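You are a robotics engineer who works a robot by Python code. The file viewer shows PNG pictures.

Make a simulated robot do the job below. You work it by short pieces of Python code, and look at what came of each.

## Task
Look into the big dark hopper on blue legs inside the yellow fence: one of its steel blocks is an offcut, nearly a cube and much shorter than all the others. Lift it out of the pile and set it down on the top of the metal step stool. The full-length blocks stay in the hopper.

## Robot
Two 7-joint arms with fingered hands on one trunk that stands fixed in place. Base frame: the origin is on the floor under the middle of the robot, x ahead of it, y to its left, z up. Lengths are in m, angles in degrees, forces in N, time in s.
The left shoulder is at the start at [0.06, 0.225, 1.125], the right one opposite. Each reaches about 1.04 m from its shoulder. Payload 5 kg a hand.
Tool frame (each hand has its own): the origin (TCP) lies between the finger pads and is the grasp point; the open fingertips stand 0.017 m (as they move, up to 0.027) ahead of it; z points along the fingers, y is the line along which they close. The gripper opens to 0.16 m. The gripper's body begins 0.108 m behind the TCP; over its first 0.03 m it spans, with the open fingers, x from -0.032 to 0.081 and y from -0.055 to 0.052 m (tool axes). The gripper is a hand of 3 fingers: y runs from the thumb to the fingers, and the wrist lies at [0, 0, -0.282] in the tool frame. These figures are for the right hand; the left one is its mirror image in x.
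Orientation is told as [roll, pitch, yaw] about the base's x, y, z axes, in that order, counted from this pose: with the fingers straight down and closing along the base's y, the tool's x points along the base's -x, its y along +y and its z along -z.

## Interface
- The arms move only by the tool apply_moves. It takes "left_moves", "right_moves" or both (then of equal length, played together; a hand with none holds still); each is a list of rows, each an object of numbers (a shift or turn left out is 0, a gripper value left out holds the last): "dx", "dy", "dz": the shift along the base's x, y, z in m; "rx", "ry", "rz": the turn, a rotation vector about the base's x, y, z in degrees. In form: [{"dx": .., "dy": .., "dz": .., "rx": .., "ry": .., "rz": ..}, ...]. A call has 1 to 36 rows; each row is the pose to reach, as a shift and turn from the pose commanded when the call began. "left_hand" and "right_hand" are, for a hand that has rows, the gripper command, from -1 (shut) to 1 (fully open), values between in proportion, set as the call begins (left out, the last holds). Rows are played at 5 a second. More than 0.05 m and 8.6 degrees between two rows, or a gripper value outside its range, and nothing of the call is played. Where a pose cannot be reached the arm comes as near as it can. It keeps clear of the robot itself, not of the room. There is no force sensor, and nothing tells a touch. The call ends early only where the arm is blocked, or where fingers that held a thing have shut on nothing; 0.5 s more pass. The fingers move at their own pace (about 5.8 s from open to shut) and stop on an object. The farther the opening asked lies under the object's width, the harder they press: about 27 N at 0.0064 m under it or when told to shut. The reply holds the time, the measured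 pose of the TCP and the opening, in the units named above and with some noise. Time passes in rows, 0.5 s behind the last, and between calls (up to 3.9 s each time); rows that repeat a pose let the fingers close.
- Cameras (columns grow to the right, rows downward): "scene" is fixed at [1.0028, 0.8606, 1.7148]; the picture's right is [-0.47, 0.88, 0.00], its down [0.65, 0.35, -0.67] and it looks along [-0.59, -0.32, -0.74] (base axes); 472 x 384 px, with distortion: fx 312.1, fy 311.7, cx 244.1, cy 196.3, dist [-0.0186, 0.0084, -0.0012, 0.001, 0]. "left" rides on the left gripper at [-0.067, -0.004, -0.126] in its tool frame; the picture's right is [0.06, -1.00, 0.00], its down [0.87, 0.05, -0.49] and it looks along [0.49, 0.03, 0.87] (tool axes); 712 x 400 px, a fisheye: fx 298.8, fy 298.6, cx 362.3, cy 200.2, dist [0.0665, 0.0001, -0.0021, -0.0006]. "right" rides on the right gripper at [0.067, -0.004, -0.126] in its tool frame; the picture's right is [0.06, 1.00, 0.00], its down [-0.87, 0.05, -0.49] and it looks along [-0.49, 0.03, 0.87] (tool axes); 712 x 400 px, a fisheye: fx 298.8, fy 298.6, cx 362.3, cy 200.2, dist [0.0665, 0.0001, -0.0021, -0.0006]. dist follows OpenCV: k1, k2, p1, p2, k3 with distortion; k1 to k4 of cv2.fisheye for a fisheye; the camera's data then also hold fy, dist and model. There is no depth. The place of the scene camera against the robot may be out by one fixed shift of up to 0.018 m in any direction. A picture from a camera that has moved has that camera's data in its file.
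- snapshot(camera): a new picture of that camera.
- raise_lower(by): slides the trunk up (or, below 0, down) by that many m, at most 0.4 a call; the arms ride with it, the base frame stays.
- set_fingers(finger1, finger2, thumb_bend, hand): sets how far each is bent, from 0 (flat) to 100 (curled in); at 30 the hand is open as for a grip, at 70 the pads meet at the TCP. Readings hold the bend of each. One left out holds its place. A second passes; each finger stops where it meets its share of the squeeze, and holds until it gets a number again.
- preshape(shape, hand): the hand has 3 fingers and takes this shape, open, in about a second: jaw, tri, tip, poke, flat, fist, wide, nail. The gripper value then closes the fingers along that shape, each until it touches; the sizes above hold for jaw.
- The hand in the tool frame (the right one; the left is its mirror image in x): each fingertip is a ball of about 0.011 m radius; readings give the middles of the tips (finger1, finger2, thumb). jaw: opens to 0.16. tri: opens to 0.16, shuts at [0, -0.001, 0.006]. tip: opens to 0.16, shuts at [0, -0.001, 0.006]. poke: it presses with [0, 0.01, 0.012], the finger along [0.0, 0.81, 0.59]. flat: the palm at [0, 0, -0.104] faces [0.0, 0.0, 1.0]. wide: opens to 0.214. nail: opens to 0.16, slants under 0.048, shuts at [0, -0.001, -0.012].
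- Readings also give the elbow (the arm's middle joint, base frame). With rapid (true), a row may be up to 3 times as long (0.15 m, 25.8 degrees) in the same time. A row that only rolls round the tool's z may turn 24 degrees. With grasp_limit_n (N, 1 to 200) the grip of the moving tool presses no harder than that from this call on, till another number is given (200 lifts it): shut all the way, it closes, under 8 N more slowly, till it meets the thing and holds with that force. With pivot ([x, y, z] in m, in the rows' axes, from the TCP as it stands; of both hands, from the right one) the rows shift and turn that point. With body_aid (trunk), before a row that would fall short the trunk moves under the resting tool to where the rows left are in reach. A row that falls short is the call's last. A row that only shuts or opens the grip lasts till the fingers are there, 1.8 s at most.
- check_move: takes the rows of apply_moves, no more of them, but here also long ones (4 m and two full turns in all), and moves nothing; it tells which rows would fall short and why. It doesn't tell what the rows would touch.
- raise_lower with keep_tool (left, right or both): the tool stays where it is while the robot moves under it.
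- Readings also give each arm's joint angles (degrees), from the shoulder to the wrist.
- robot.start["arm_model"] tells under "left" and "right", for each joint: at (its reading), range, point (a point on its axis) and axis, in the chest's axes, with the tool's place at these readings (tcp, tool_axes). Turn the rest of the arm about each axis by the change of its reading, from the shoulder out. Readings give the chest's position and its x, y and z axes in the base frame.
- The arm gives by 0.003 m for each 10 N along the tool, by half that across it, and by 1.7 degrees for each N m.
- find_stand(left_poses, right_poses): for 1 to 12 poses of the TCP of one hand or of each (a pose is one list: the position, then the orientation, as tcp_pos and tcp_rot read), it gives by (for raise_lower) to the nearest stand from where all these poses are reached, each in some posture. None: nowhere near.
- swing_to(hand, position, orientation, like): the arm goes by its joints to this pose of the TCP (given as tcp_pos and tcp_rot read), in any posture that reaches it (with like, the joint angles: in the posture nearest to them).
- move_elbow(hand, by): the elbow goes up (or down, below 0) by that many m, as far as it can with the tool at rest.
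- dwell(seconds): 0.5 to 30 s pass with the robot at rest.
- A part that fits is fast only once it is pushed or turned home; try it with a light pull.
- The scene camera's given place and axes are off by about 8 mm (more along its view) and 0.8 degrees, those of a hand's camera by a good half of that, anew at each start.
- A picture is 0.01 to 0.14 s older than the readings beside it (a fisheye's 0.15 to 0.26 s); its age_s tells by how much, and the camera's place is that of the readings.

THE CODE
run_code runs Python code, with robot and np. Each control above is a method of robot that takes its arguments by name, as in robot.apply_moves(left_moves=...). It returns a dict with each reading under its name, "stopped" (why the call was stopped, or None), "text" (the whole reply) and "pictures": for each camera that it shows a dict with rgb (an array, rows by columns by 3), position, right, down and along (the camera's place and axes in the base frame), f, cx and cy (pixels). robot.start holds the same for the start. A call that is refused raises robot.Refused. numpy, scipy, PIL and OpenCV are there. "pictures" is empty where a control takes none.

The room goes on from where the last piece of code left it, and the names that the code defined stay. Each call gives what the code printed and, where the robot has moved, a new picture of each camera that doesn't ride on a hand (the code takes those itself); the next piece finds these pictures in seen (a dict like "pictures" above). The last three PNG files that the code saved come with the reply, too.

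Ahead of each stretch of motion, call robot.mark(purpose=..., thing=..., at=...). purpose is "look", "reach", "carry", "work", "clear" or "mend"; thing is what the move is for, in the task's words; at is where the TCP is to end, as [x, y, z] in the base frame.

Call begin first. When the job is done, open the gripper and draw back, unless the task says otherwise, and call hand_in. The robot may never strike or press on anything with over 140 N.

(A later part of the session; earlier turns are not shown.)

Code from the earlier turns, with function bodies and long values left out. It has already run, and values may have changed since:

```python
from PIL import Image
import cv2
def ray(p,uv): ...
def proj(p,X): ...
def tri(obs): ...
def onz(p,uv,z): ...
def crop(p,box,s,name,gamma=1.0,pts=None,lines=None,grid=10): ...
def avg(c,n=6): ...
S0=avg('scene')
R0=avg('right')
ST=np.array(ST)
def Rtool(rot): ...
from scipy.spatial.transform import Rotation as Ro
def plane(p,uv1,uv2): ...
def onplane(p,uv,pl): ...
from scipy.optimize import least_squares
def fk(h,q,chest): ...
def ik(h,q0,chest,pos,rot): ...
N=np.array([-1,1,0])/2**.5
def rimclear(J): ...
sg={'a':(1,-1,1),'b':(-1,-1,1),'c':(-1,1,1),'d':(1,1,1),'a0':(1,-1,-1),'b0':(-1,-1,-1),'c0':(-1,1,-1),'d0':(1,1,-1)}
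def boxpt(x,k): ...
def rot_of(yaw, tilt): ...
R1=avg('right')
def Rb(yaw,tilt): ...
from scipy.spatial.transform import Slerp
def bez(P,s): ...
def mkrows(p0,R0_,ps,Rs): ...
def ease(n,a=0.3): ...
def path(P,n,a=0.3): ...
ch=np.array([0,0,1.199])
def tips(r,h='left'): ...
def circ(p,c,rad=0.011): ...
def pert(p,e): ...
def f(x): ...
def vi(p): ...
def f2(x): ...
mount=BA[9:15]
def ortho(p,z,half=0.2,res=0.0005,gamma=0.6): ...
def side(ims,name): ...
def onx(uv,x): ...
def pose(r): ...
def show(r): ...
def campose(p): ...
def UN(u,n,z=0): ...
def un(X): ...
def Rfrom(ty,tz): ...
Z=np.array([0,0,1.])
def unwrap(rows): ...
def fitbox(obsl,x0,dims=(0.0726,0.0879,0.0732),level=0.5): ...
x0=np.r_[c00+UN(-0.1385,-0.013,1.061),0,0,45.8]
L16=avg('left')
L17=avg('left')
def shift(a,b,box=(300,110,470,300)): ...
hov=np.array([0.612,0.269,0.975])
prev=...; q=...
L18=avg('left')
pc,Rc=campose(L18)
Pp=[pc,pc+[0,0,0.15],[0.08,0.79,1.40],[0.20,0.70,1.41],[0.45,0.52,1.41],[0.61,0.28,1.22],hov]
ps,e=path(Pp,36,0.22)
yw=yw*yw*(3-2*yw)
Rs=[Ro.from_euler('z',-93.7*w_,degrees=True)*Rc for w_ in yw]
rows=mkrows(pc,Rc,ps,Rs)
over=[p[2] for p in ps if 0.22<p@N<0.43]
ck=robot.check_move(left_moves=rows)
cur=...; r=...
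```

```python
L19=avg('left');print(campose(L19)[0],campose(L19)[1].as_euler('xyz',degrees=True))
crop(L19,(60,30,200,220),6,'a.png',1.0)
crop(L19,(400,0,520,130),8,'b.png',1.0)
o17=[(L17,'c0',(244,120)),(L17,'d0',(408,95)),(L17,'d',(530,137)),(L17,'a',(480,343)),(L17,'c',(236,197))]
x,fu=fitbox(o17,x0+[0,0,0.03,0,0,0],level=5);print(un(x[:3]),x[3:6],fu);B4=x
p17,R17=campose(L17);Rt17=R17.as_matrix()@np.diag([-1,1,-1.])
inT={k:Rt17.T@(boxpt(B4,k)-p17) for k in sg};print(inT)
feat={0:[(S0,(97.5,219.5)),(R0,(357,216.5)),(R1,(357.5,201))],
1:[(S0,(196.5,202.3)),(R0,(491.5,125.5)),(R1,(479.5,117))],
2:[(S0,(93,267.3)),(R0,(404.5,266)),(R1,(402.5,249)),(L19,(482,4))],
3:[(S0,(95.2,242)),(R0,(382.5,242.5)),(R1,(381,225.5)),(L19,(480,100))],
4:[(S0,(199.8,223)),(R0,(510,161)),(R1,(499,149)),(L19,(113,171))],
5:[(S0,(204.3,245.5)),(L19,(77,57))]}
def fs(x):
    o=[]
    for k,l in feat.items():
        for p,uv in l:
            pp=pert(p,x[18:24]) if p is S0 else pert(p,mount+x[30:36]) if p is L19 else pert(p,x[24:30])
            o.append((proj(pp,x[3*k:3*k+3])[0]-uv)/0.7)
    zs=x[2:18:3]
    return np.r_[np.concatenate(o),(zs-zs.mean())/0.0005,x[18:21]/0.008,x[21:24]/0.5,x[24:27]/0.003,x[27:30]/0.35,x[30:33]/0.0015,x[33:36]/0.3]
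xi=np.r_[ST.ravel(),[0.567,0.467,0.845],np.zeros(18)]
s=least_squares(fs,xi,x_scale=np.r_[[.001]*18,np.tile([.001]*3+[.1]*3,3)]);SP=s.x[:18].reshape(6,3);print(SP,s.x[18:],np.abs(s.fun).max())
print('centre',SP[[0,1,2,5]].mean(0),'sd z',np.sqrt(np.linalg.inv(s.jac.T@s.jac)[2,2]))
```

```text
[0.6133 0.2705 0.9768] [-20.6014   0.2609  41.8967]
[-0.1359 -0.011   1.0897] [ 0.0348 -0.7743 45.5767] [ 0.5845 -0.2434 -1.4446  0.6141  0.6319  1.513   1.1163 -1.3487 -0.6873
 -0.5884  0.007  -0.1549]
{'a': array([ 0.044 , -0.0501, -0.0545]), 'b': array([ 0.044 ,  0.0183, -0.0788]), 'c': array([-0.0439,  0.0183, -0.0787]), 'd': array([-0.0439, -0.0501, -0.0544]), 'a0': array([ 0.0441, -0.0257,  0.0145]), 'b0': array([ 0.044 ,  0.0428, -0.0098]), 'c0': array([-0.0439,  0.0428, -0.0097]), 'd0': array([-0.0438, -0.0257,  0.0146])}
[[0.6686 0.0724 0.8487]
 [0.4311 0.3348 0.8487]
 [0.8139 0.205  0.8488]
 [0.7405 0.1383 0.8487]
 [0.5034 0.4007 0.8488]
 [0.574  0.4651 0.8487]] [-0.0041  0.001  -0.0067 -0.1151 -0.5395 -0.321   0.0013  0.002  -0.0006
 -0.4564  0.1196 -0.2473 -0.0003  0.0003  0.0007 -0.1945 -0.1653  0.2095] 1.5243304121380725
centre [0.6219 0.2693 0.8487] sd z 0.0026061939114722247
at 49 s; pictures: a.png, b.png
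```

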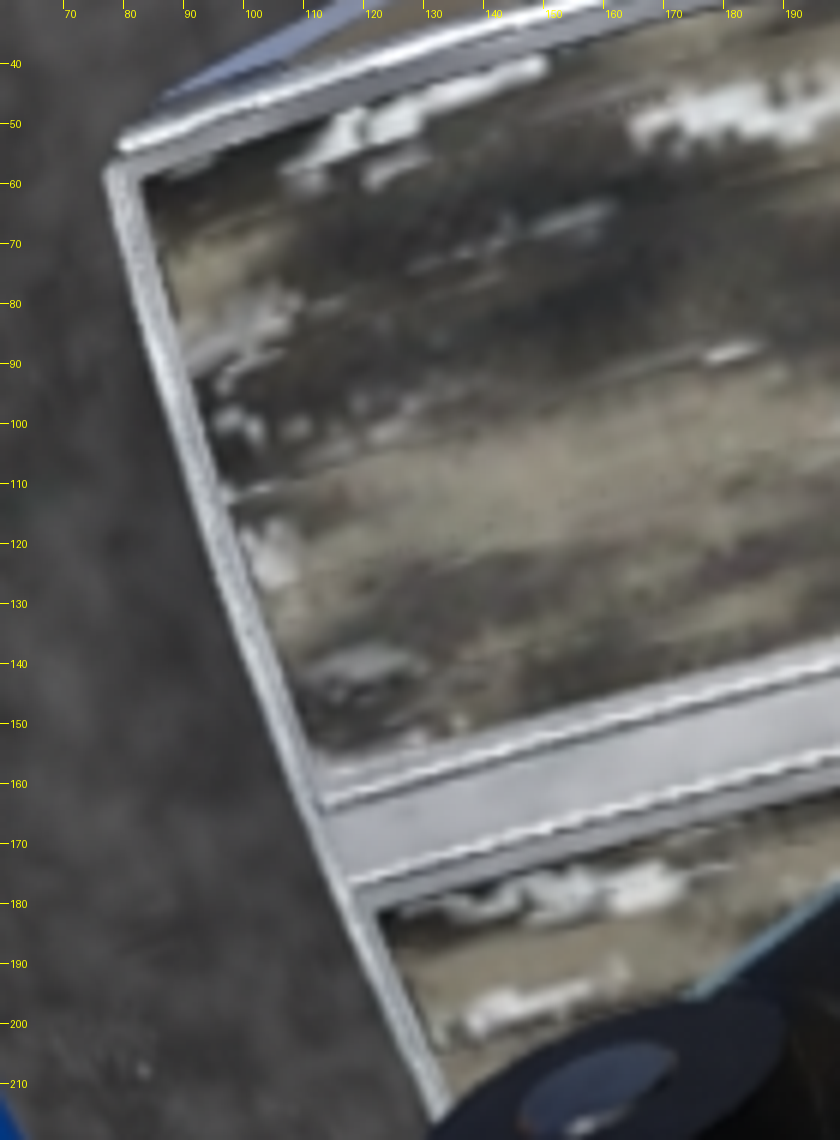

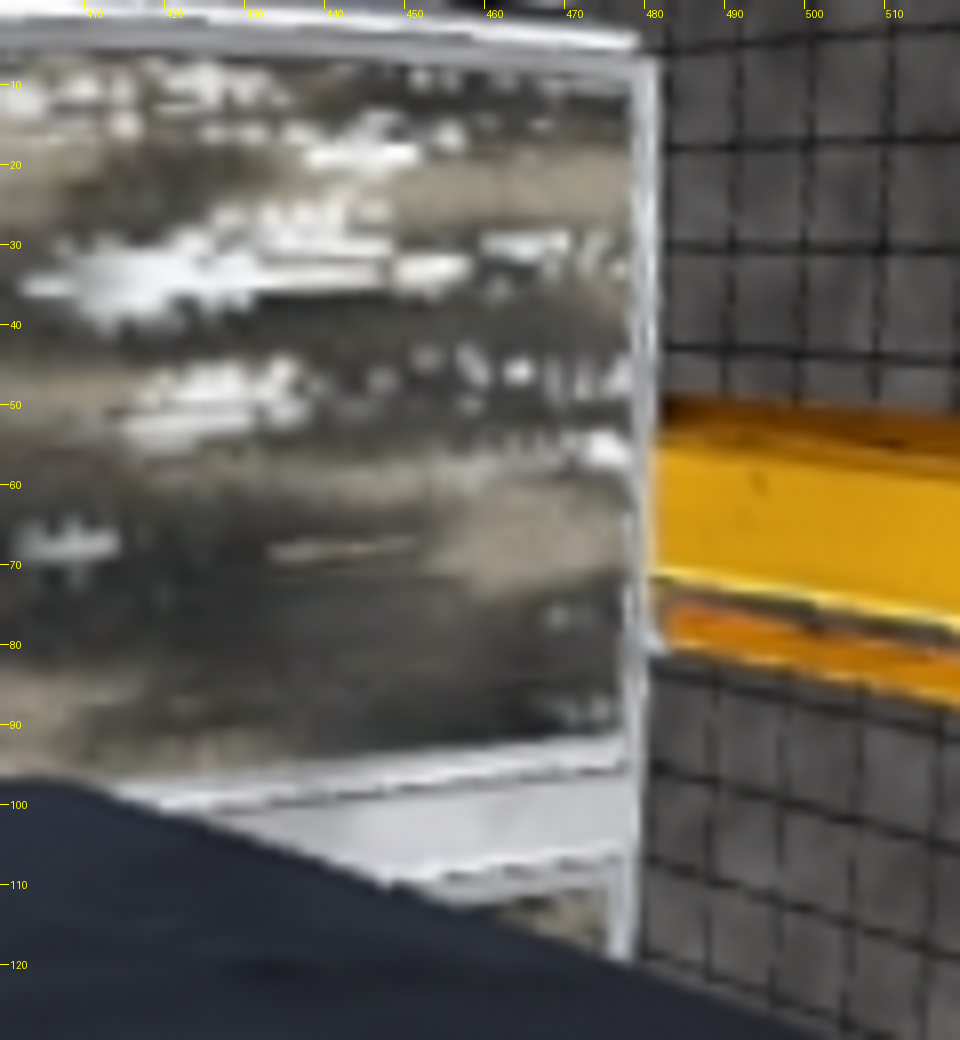

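```python
pc,Rc=campose(L19);pc=(pc+pose(cur)[0])/2
zs=0.849;Re=Ro.from_euler('xyz',[0.7,0,42.3],degrees=True)
F=np.diag([-1,1,-1.]);ball=np.array([0,0.0412,0.0058])
b0=pc+Rc.as_matrix()@F@ball
tcp_end=np.array([0.628,0.262,zs+0.0165+0.006]);b1=tcp_end+Re.as_matrix()@F@ball
n=16;t=np.arange(1,n+1)/n
sm=lambda x:np.clip(x,0,1)**2*(3-2*np.clip(x,0,1))
fz=0.9*sm(t/0.6)+0.1*sm(t);fr=sm((t-0.3)/0.7)
sl=Slerp([0,1],Ro.concatenate([Rc,Re]));Rs=[sl(min(1,x)) for x in fr]
ps=[b0+(b1-b0)*a-R.as_matrix()@F@ball for a,R in zip(fz,Rs)]
rows=mkrows(pc,Rc,ps,Rs)
ck=robot.check_move(left_moves=rows);print(ck['text'])
if ck['text'].startswith('every row'):
    robot.mark(purpose='carry',thing='the offcut steel block, to the top of the metal step stool',at=[float(v) for v in tcp_end])
    r=robot.apply_moves(left_moves=rows);show(r);cur=r;print(tips(r))
    L20=avg('left');S20=avg('scene');R20=avg('right');print(shift(L19,L20))
    crop(L20,(0,0,712,400),2,'a.png',0.8,grid=20)
    crop(S20,(80,150,240,290),6,'b.png',0.8)
```

```text
every row is in reach
left fingertips at the last pose, as now bent (base frame): [[0.611, 0.302, 0.868], [0.589, 0.282, 0.868], [0.653, 0.233, 0.868]]
{'time_s': 52.6, 'stopped': None, 'left_tcp_pos': [0.6287, 0.2626, 0.8705], 'left_tcp_rot': [1.7, 0.2, 41.8], 'left_width': 0.0575, 'left_bend': [56.0, 56.0, 55.0], 'left_fingertips': [[-0.0152, 0.0403, 0.0057], [0.0146, 0.0402, 0.0062], [-0.0002, -0.0402, 0.0042]], 'left_joint angles': [11.4, 50.6, 10.2, 93.4, -57.5, 52.3, 147.2], 'left_elbow': [0.3886, 0.3568, 1.3901], 'chest position': [0.0023, 0.0011, 1.1995], 'chest axes': [[1.0, 0.0, -0.0023], [0.0, 1.0, -0.0009], [0.0023, 0.0009, 1.0]]}
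[[0.6131 0.3029 0.8659]
 [0.5909 0.2829 0.8655]
 [0.6555 0.2329 0.8651]]
[(6, 0, 0.99), (8, 0, 0.99), (8, 0, 0.95), (4, -1, 0.96)]
at 53 s; pictures: scene, a.png, b.png
```

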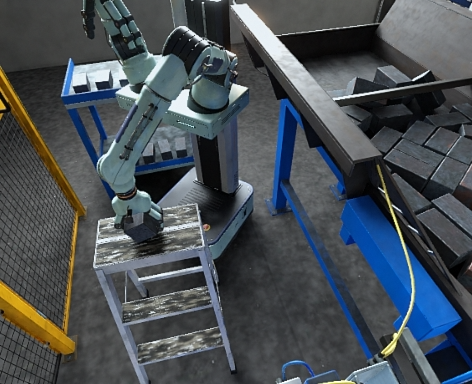

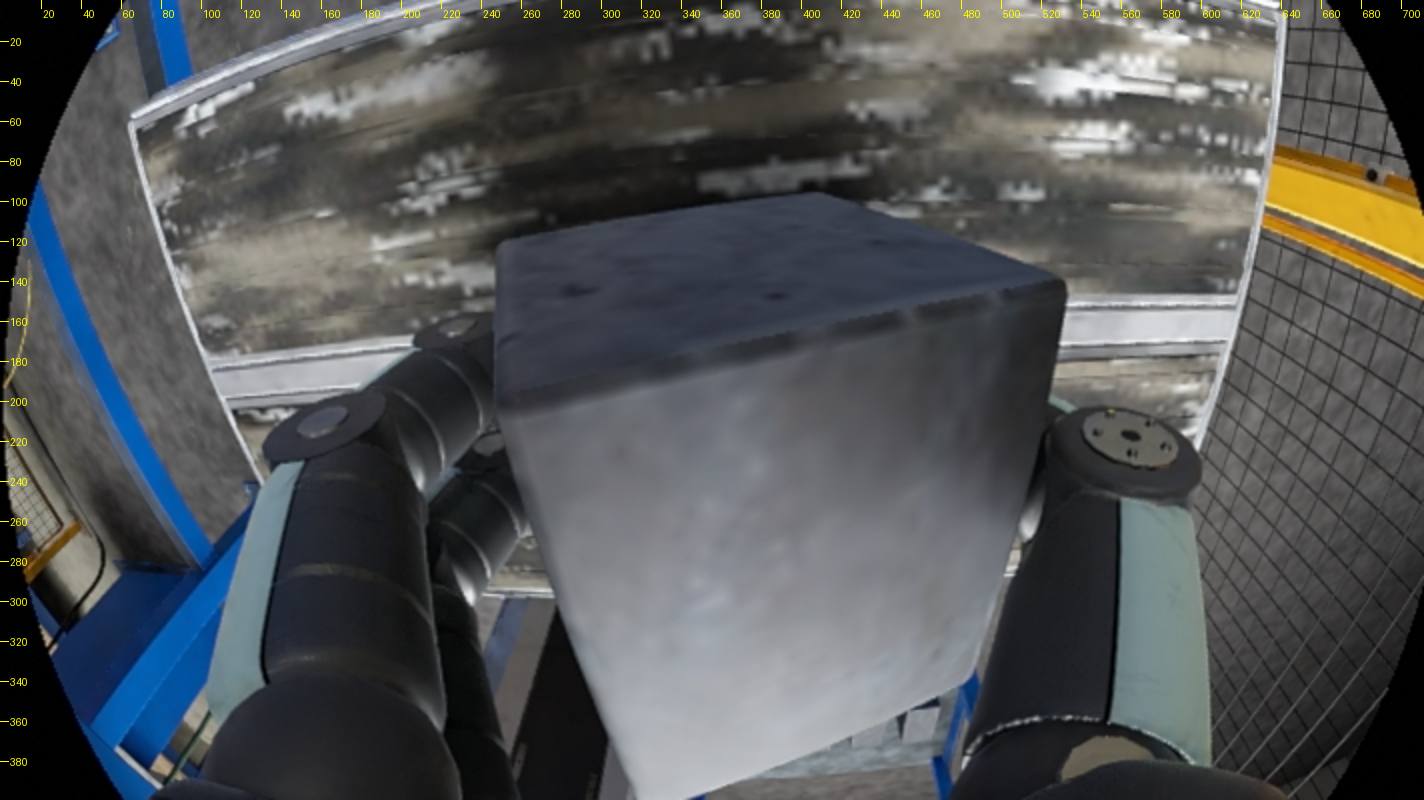

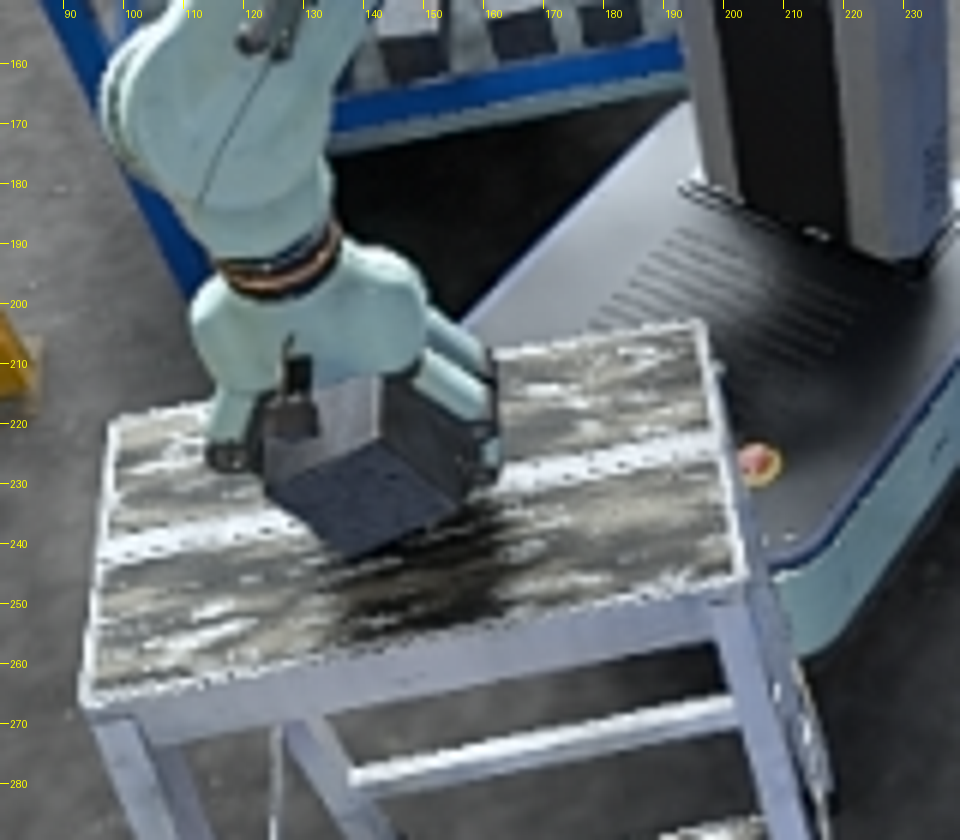

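```python
L20=avg('left');print(campose(L20)[0],campose(L20)[1].as_euler('xyz',degrees=True))
for a,b in [((77,57),(63,61)),((113,171),(110,190)),((480,100),(617,161)),((482,6),(642,6)),((180,88),(161,106)),((407,67),(510,95))]:
    print(tri([(pert(L19,mount),a),(pert(L20,mount),b)]))
As=np.array([np.cos(np.radians(42.3)),np.sin(np.radians(42.3)),0]);Al=np.cross(Z,As);sc=np.array([0.622,0.2693,0])
def orth2(p,z):
    aa,ll=np.meshgrid(np.arange(0.045,0.088,0.0005),np.arange(-0.16,0.16,0.0005),indexing='ij')
    X=sc+aa.reshape(-1,1)*As+ll.reshape(-1,1)*Al+[0,0,z];uv=proj(pert(p,mount),X).astype(np.float32).reshape(*aa.shape,2)
    a=np.log(cv2.remap(p['rgb'].mean(2).astype(np.float32),uv[...,0],uv[...,1],cv2.INTER_LINEAR)+10);return a-cv2.GaussianBlur(a,(0,0),10)
for z in np.arange(0.842,0.858,0.002):
    m=cv2.matchTemplate(orth2(L19,z),orth2(L20,z)[12:-12,12:-12],cv2.TM_CCOEFF_NORMED);print(round(z,3),round(float(m.max()),3),np.array(np.unravel_index(m.argmax(),m.shape))-12)
```

```text
[0.6263 0.263  0.8709] [ 1.7292  0.1249 41.9945]
(array([0.574 , 0.4661, 0.8473]), [array([-0.1, -0.3]), array([0.1, 0.4])])
(array([0.4998, 0.4023, 0.8411]), [array([-0.1, -0.2]), array([0.2, 0.3])])
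(array([0.7498, 0.122 , 0.8268]), [array([-1.9,  1. ]), array([ 3.1, -0.9])])
(array([0.8504, 0.1778, 0.7989]), [array([-0.5, -0.8]), array([0.6, 1.4])])
(array([0.5924, 0.3779, 0.8494]), [array([-0.1, -0.3]), array([0.2, 0.5])])
(array([0.7099, 0.2344, 0.8556]), [array([-1.3, -0.9]), array([2., 2.])])
0.842 0.969 [-1 -8]
0.844 0.956 [-1 -7]
0.846 0.928 [-1 -6]
0.848 0.891 [-1 -4]
0.85 0.854 [-1 -3]
0.852 0.819 [-1 -2]
0.854 0.787 [-1 -1]
0.856 0.759 [-1  0]
0.858 0.73 [-2  1]
at 53 s; pictures: none, as the robot has not moved
```

```python
for z in np.arange(0.830,0.850,0.002):
    m=cv2.matchTemplate(orth2(L19,z),orth2(L20,z)[20:-20,20:-20],cv2.TM_CCOEFF_NORMED);print(round(z,3),round(float(m.max()),3),np.array(np.unravel_index(m.argmax(),m.shape))-20)
print('stool length',np.linalg.norm(SP[3]-SP[4]),np.linalg.norm(ST[3]-ST[4]))
for z in [0.84,0.845,0.85]:
    print(z,[round(float(np.linalg.norm(onz(pert(p,mount),a,z)-onz(pert(p,mount),b,z))),4) for p,a,b in [(L19,(113,171),(480,100)),(L20,(109,190),(619,161))]],np.linalg.norm(onz(S0,(95.2,242),z)-onz(S0,(199.8,223),z)),np.linalg.norm(onz(R0,(382.5,242.5),z)-onz(R0,(510,161),z)))
print(L19['position'],L20['position'])
crop(L20,(50,40,190,230),6,'a.png',1.0);crop(L20,(530,0,670,200),6,'b.png',1.0)
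crop(R20,(340,90,560,290),5,'c.png',0.8)
```

```text
0.83 0.865 [ -1 -12]
0.832 0.888 [ -1 -11]
0.834 0.911 [ -1 -11]
0.836 0.934 [ -1 -10]
0.838 0.953 [ -1 -10]
0.84 0.969 [-1 -9]
0.842 0.971 [-1 -8]
0.844 0.955 [-1 -7]
0.846 0.924 [-1 -6]
0.848 0.884 [-1 -5]
0.85 0.844 [-1 -4]
stool length 0.35360431596184144 0.3515730028991765
0.84 [0.3671, 0.3635] 0.35404678085225133 0.3537850836188562
0.845 [0.3599, 0.3518] 0.35202319385606795 0.3507331073971614
0.85 [0.3527, 0.3401] 0.3499996068598844 0.34768113117546656
[0.6381 0.3449 1.0959] [0.6831 0.3013 0.9959]
at 53 s; pictures: a.png, b.png, c.png
```

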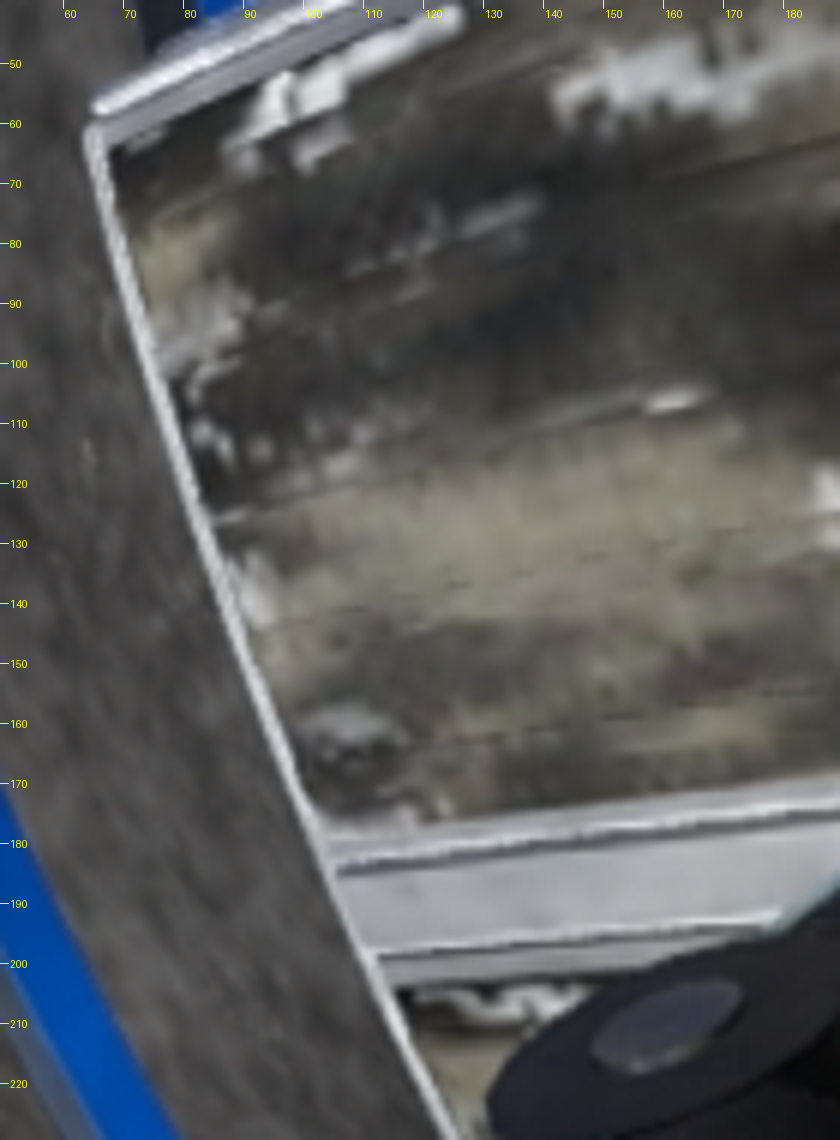

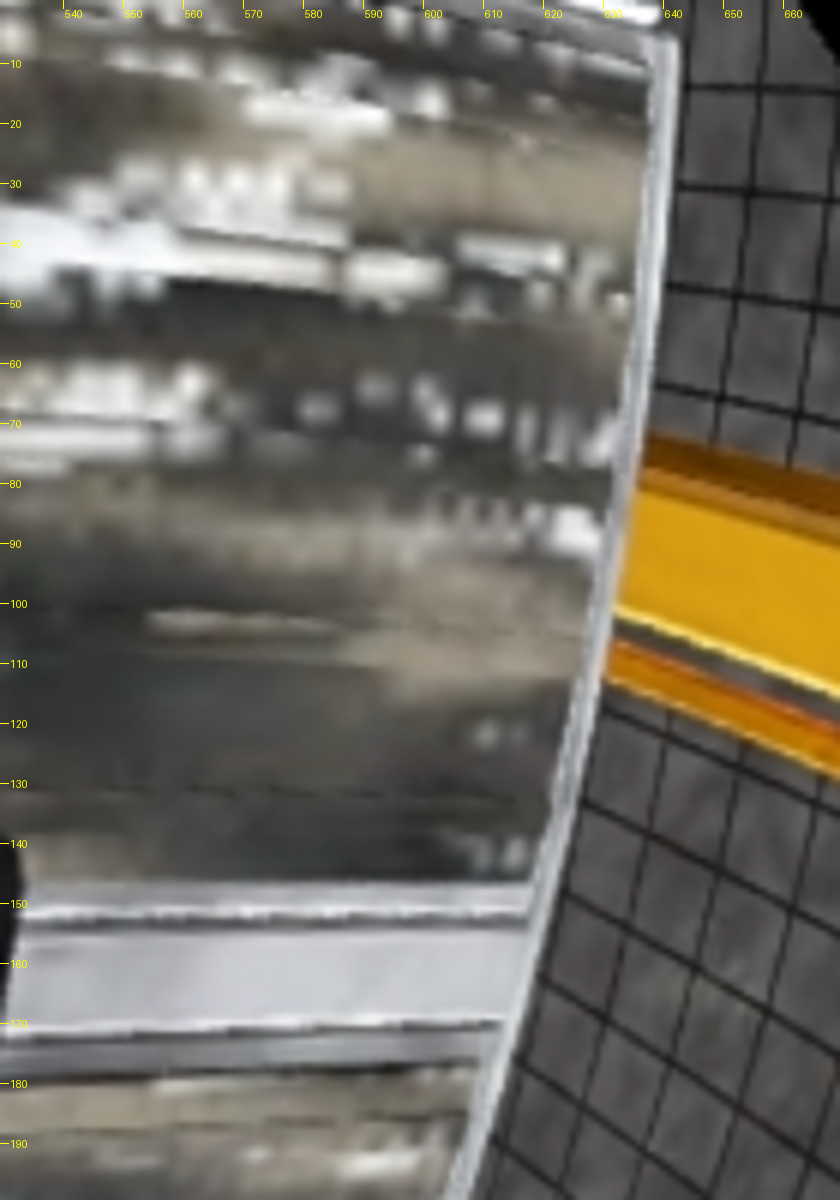

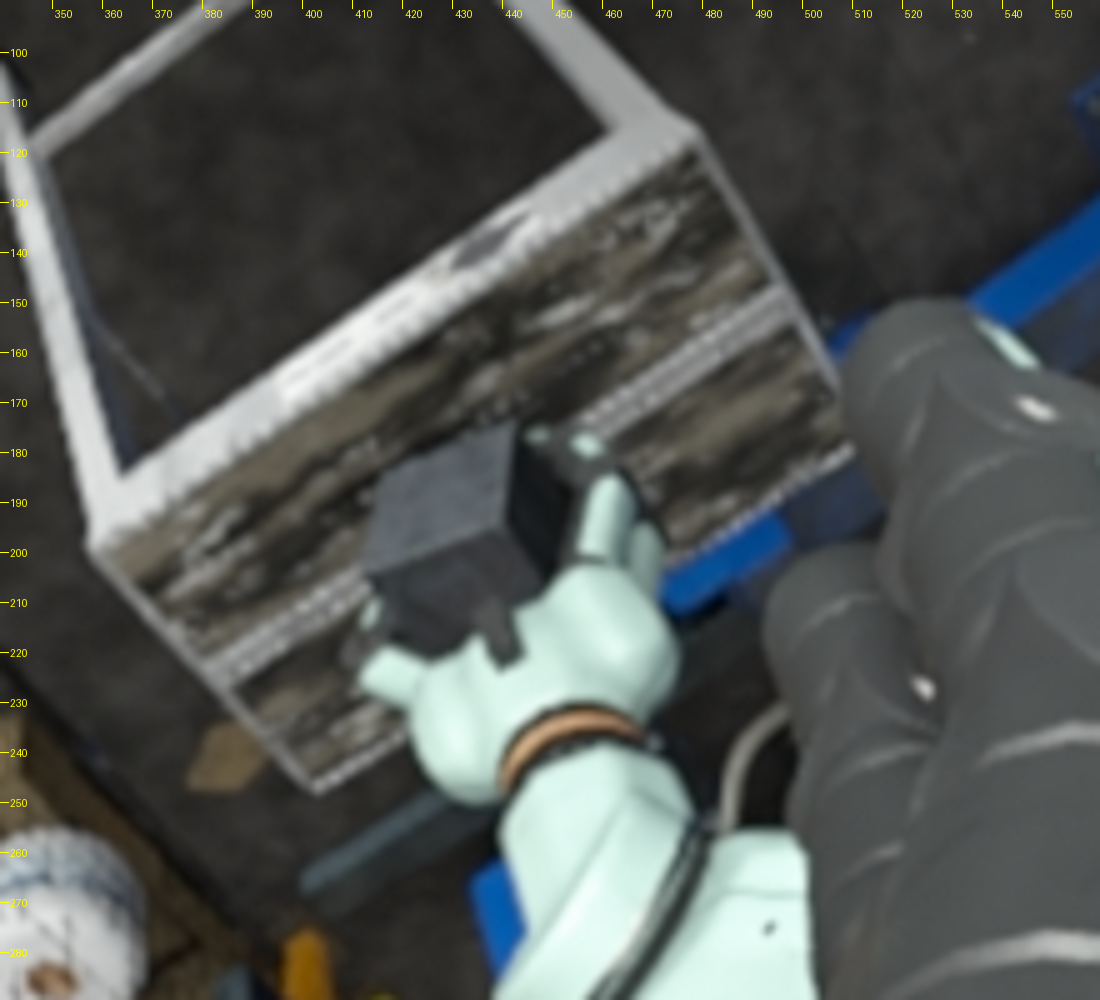

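```python
robot.mark(purpose='carry',thing='the offcut steel block, to the top of the metal step stool',at=[0.628,0.263,0.860])
r=robot.apply_moves(left_moves=[dict(dz=z) for z in [-0.003,-0.006,-0.008,-0.0095]]);show(r)
k=0
while r['stopped'] is None and r['chest axes'][2][0]>=0.0021 and k<3:
    r=robot.apply_moves(left_moves=[dict(dz=-0.002)]);show(r);k+=1
cur=r;print(tips(r))
L21=avg('left');print(shift(L20,L21))
crop(L21,(0,0,712,400),2,'a.png',0.8,grid=20)
```

```text
{'time_s': 53.7, 'stopped': None, 'left_tcp_pos': [0.6294, 0.2619, 0.8664], 'left_tcp_rot': [0.7, -0.2, 42.1], 'left_width': 0.0575, 'left_bend': [56.0, 56.0, 55.0], 'left_fingertips': [[-0.0152, 0.0403, 0.0057], [0.0146, 0.0402, 0.0062], [0.0004, -0.0395, 0.0044]], 'left_joint angles': [11.8, 50.7, 10.0, 94.0, -57.4, 50.3, 148.4], 'left_elbow': [0.3885, 0.3609, 1.3904], 'chest position': [0.0008, 0.0011, 1.2], 'chest axes': [[1.0, 0.0001, -0.0014], [-0.0001, 1.0, -0.0007], [0.0014, 0.0007, 1.0]]}
[[0.6136 0.3021 0.8612]
 [0.5916 0.282  0.8606]
 [0.6556 0.2324 0.8615]]
[(0, 0, 1.0), (0, 0, 0.99), (0, 0, 0.99), (0, 0, 0.99)]
at 54 s; pictures: scene, a.png
```

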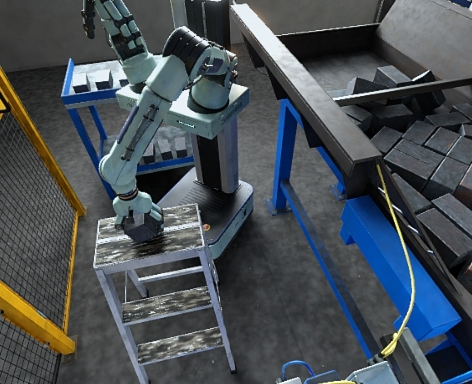

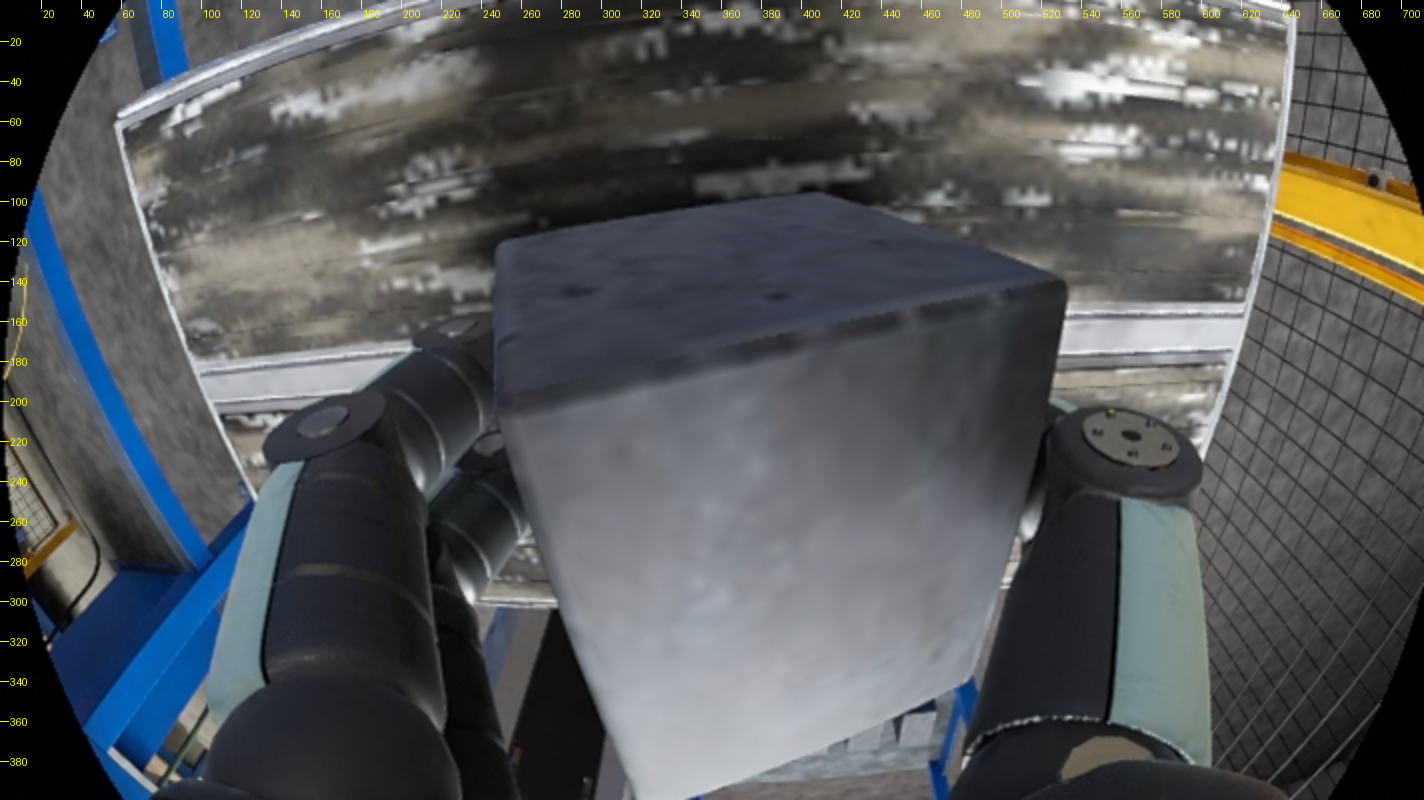

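```python
robot.mark(purpose='carry',thing='the offcut steel block, to the top of the metal step stool',at=[0.629,0.262,0.866])
r=robot.apply_moves(left_moves=[dict(dz=0.001),dict(dz=0.002)],left_hand=-0.02);show(r);cur=r;print(tips(r))
L22=avg('left');S22=avg('scene')
crop(L22,(0,0,712,400),2,'a.png',0.8,grid=20)
crop(S22,(80,150,240,290),6,'b.png',0.8)
```

```text
{'time_s': 54.6, 'stopped': None, 'left_tcp_pos': [0.629, 0.2614, 0.8668], 'left_tcp_rot': [0.8, -0.3, 42.2], 'left_width': 0.0636, 'left_bend': [54.0, 54.0, 54.0], 'left_fingertips': [[-0.0153, 0.043, 0.0067], [0.0155, 0.0423, 0.0056], [0.0, -0.0423, 0.0037]], 'left_joint angles': [11.5, 51.0, 9.8, 93.6, -57.2, 50.4, 148.3], 'left_elbow': [0.3915, 0.3587, 1.3891], 'chest position': [-0.0002, -0.0003, 1.2007], 'chest axes': [[1.0, 0.0, -0.0001], [0.0, 1.0, -0.0002], [0.0001, 0.0002, 1.0]]}
[[0.6114 0.3036 0.8608]
 [0.5891 0.2824 0.8617]
 [0.6574 0.2301 0.8625]]
at 55 s; pictures: scene, a.png, b.png
```

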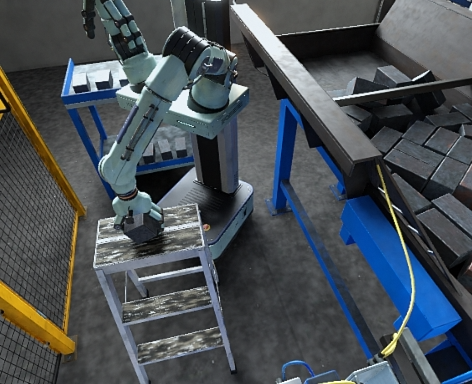

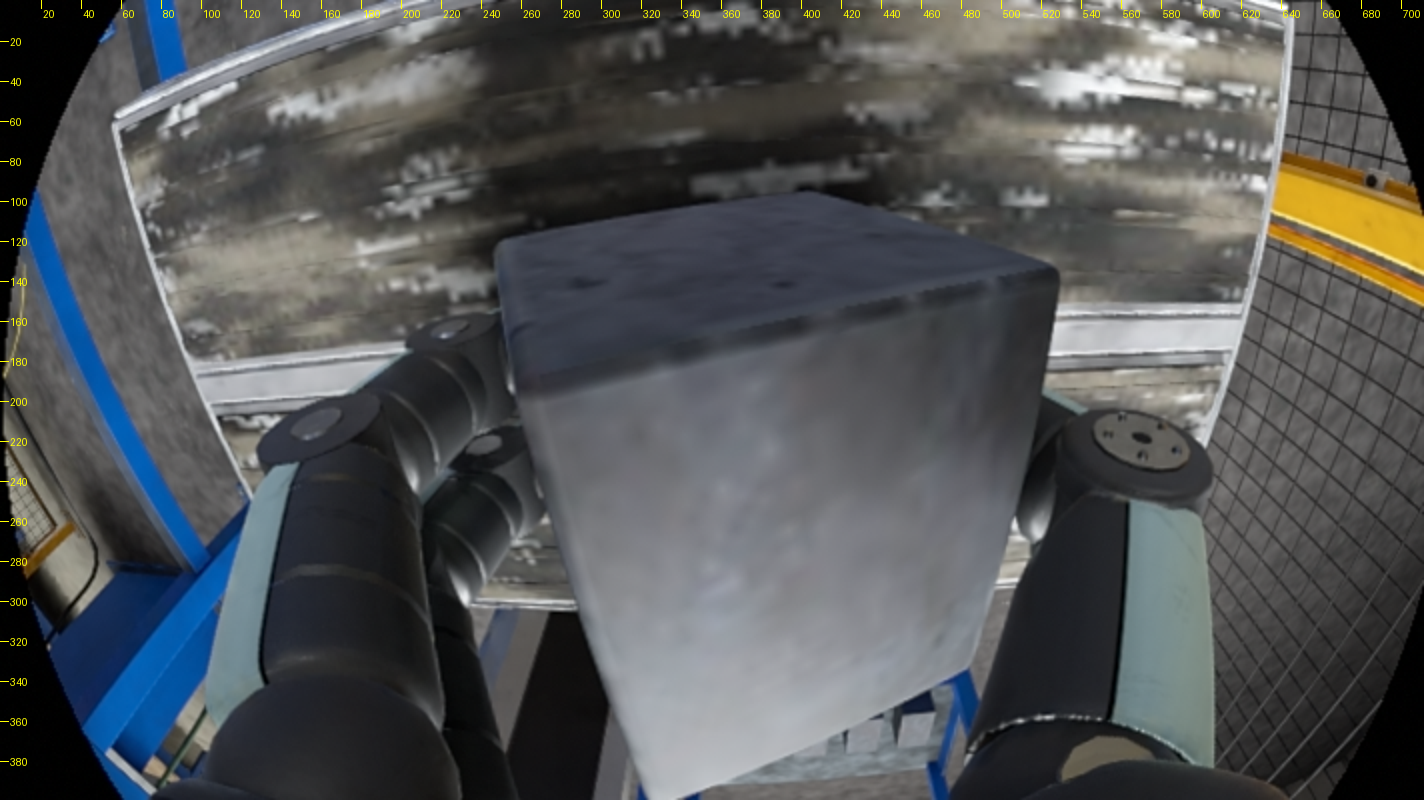

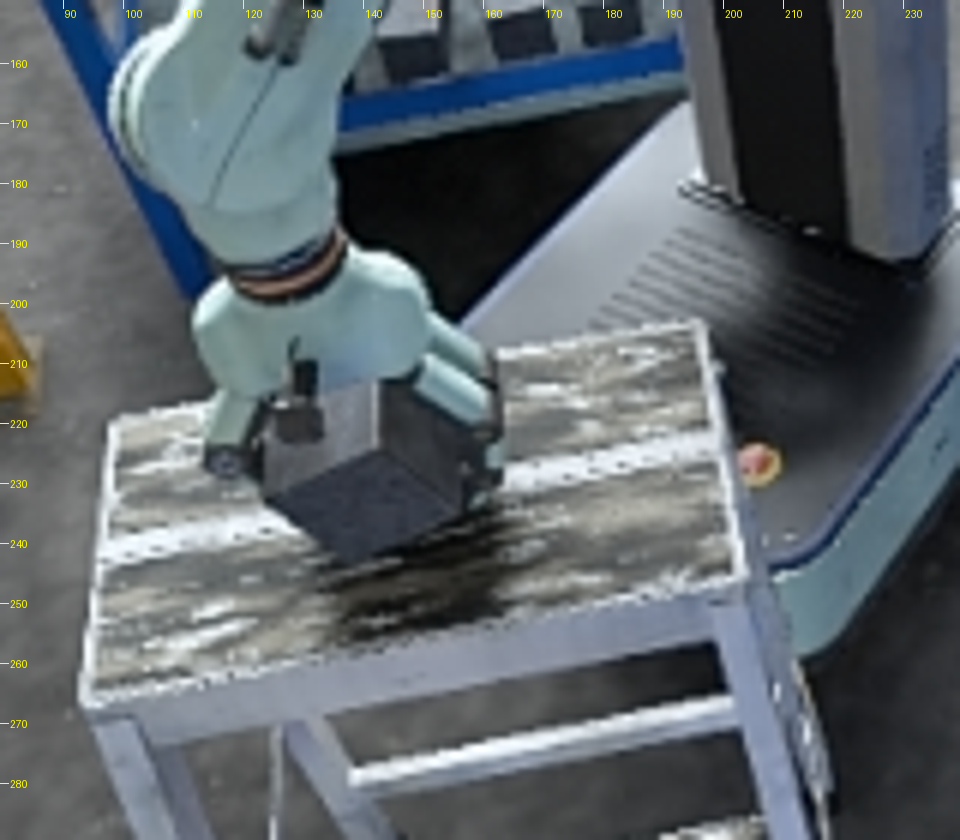

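```python
r=robot.apply_moves(left_moves=[dict(dz=0)],left_hand=0.12);show(r)
r=robot.apply_moves(left_moves=[dict(dz=0)],left_hand=0.6);show(r);cur=r;print(tips(r))
L23=avg('left');S23=avg('scene')
crop(L23,(0,0,712,400),2,'a.png',0.8,grid=20)
crop(S23,(80,150,240,290),6,'b.png',0.8)
```

```text
{'time_s': 55.6, 'stopped': None, 'left_tcp_pos': [0.6274, 0.2608, 0.8655], 'left_tcp_rot': [1.0, -0.1, 42.2], 'left_width': 0.0915, 'left_bend': [47.0, 47.0, 48.0], 'left_fingertips': [[-0.0149, 0.0567, 0.0062], [0.0151, 0.0556, 0.0049], [0.0004, -0.0577, 0.0038]], 'left_joint angles': [11.4, 50.8, 9.7, 94.0, -57.3, 50.3, 148.6], 'left_elbow': [0.3901, 0.3588, 1.3911], 'chest position': [-0.0005, -0.0003, 1.2006], 'chest axes': [[1.0, -0.0004, 0.0001], [0.0004, 1.0, -0.0002], [-0.0001, 0.0002, 1.0]]}
{'time_s': 57.0, 'stopped': None, 'left_tcp_pos': [0.6274, 0.2611, 0.8655], 'left_tcp_rot': [1.0, -0.1, 42.3], 'left_width': 0.1281, 'left_bend': [38.0, 38.0, 38.0], 'left_fingertips': [[-0.0159, 0.0728, 0.0063], [0.0149, 0.0743, 0.0074], [0.0003, -0.0774, 0.0055]], 'left_joint angles': [11.4, 50.9, 9.7, 93.9, -57.2, 50.3, 148.6], 'left_elbow': [0.3909, 0.3568, 1.3884], 'chest position': [-0.0003, -0.0004, 1.2006], 'chest axes': [[1.0, 0.0, -0.0001], [0.0, 1.0, 0.0], [0.0001, 0.0, 1.0]]}
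[[0.5901 0.3257 0.8605]
 [0.5663 0.3061 0.8594]
 [0.6792 0.2037 0.8586]]
at 57 s; pictures: scene, a.png, b.png
```

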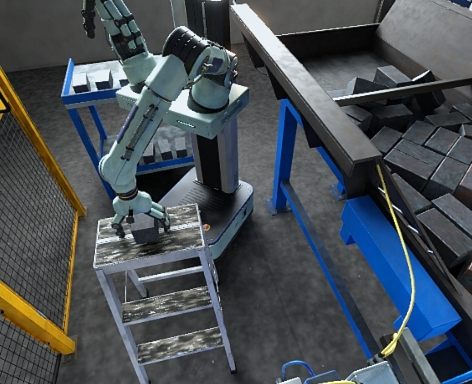

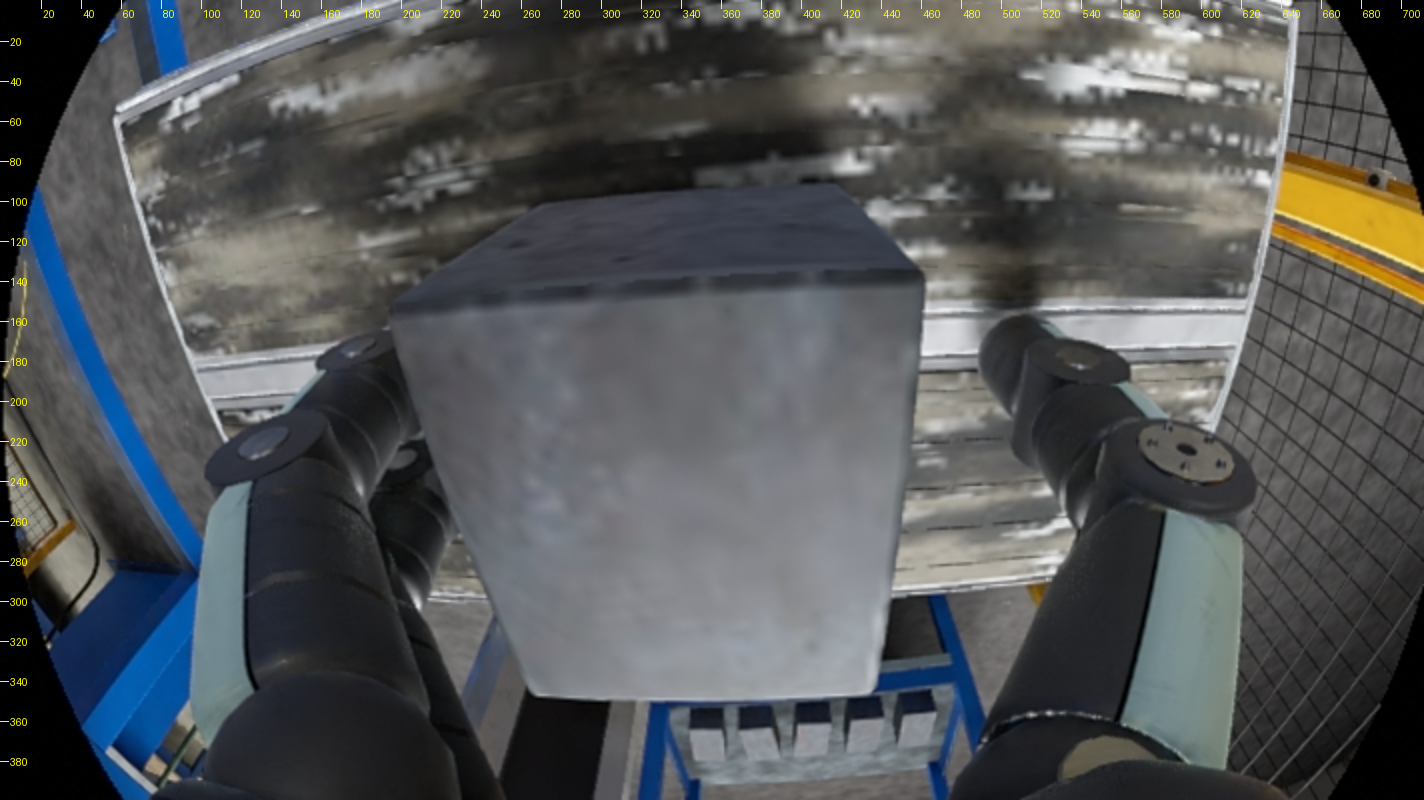

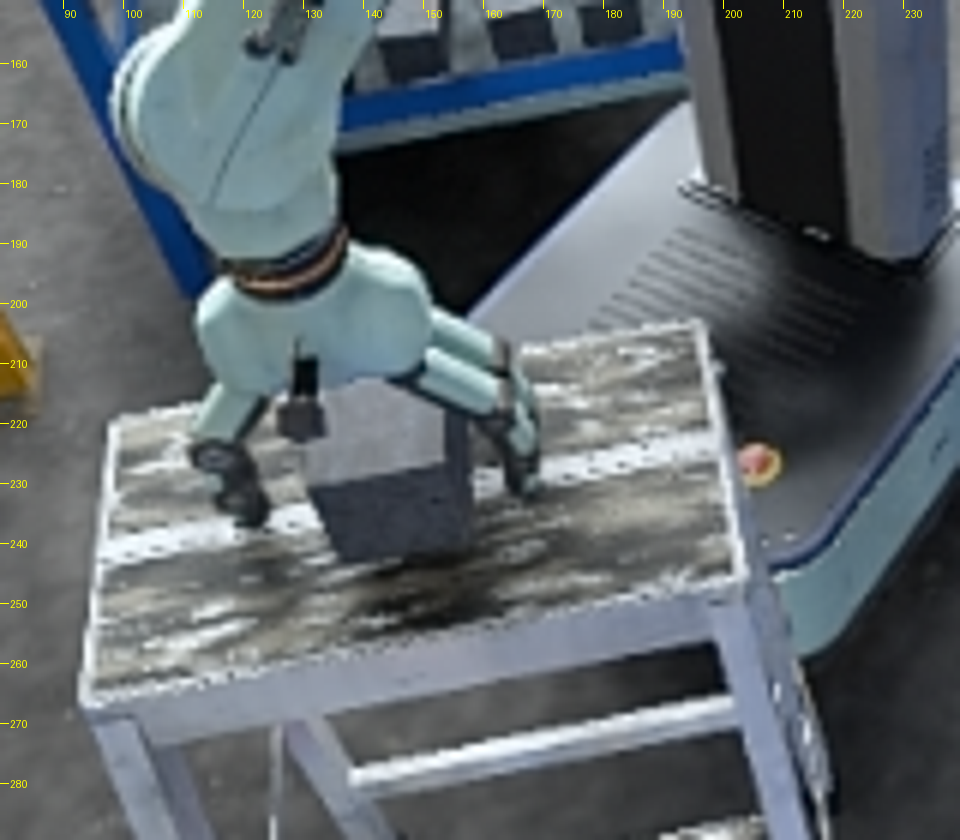

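```python
pc,Rc=pose(cur)
end=pc+[-0.04,0.05,0.24]
ps,e=path([pc,pc+[-0.002,0.002,0.13],pc+[-0.004,0.005,0.18],end],9)
robot.mark(purpose='clear',thing='the offcut steel block on the step stool',at=[float(v) for v in end])
r=robot.apply_moves(left_moves=mkrows(pc,Rc,ps,[Rc]*9),left_hand=1);show(r);cur=r
L24=avg('left');S24=avg('scene')
crop(L24,(0,0,712,400),2,'a.png',0.8,grid=0)
ims=[Image.fromarray((255*(p['rgb']/255)**0.7).astype(np.uint8)).resize((944,768),Image.BICUBIC) for p in [S0,S24]];side(ims,'b.png')
crop(np.abs(S24['rgb']*S0['rgb'].mean()/S24['rgb'].mean()-S0['rgb'])*4,(0,0,472,384),2,'c.png',1,grid=0)
```

```text
{'time_s': 59.3, 'stopped': None, 'left_tcp_pos': [0.5871, 0.3113, 1.1056], 'left_tcp_rot': [1.2, -0.2, 42.3], 'left_width': 0.1599, 'left_bend': [30.0, 30.0, 30.0], 'left_fingertips': [[-0.0149, 0.0915, 0.0065], [0.0151, 0.0906, 0.0062], [0.0002, -0.0918, 0.0049]], 'left_joint angles': [12.4, 25.6, 14.9, 95.2, -52.1, 76.2, 126.7], 'left_elbow': [0.2653, 0.378, 1.5108], 'chest position': [0.0004, -0.0011, 1.2], 'chest axes': [[1.0, 0.0, -0.0001], [0.0, 1.0, -0.0001], [0.0001, 0.0001, 1.0]]}
at 59 s; pictures: scene, a.png, b.png, c.png
```

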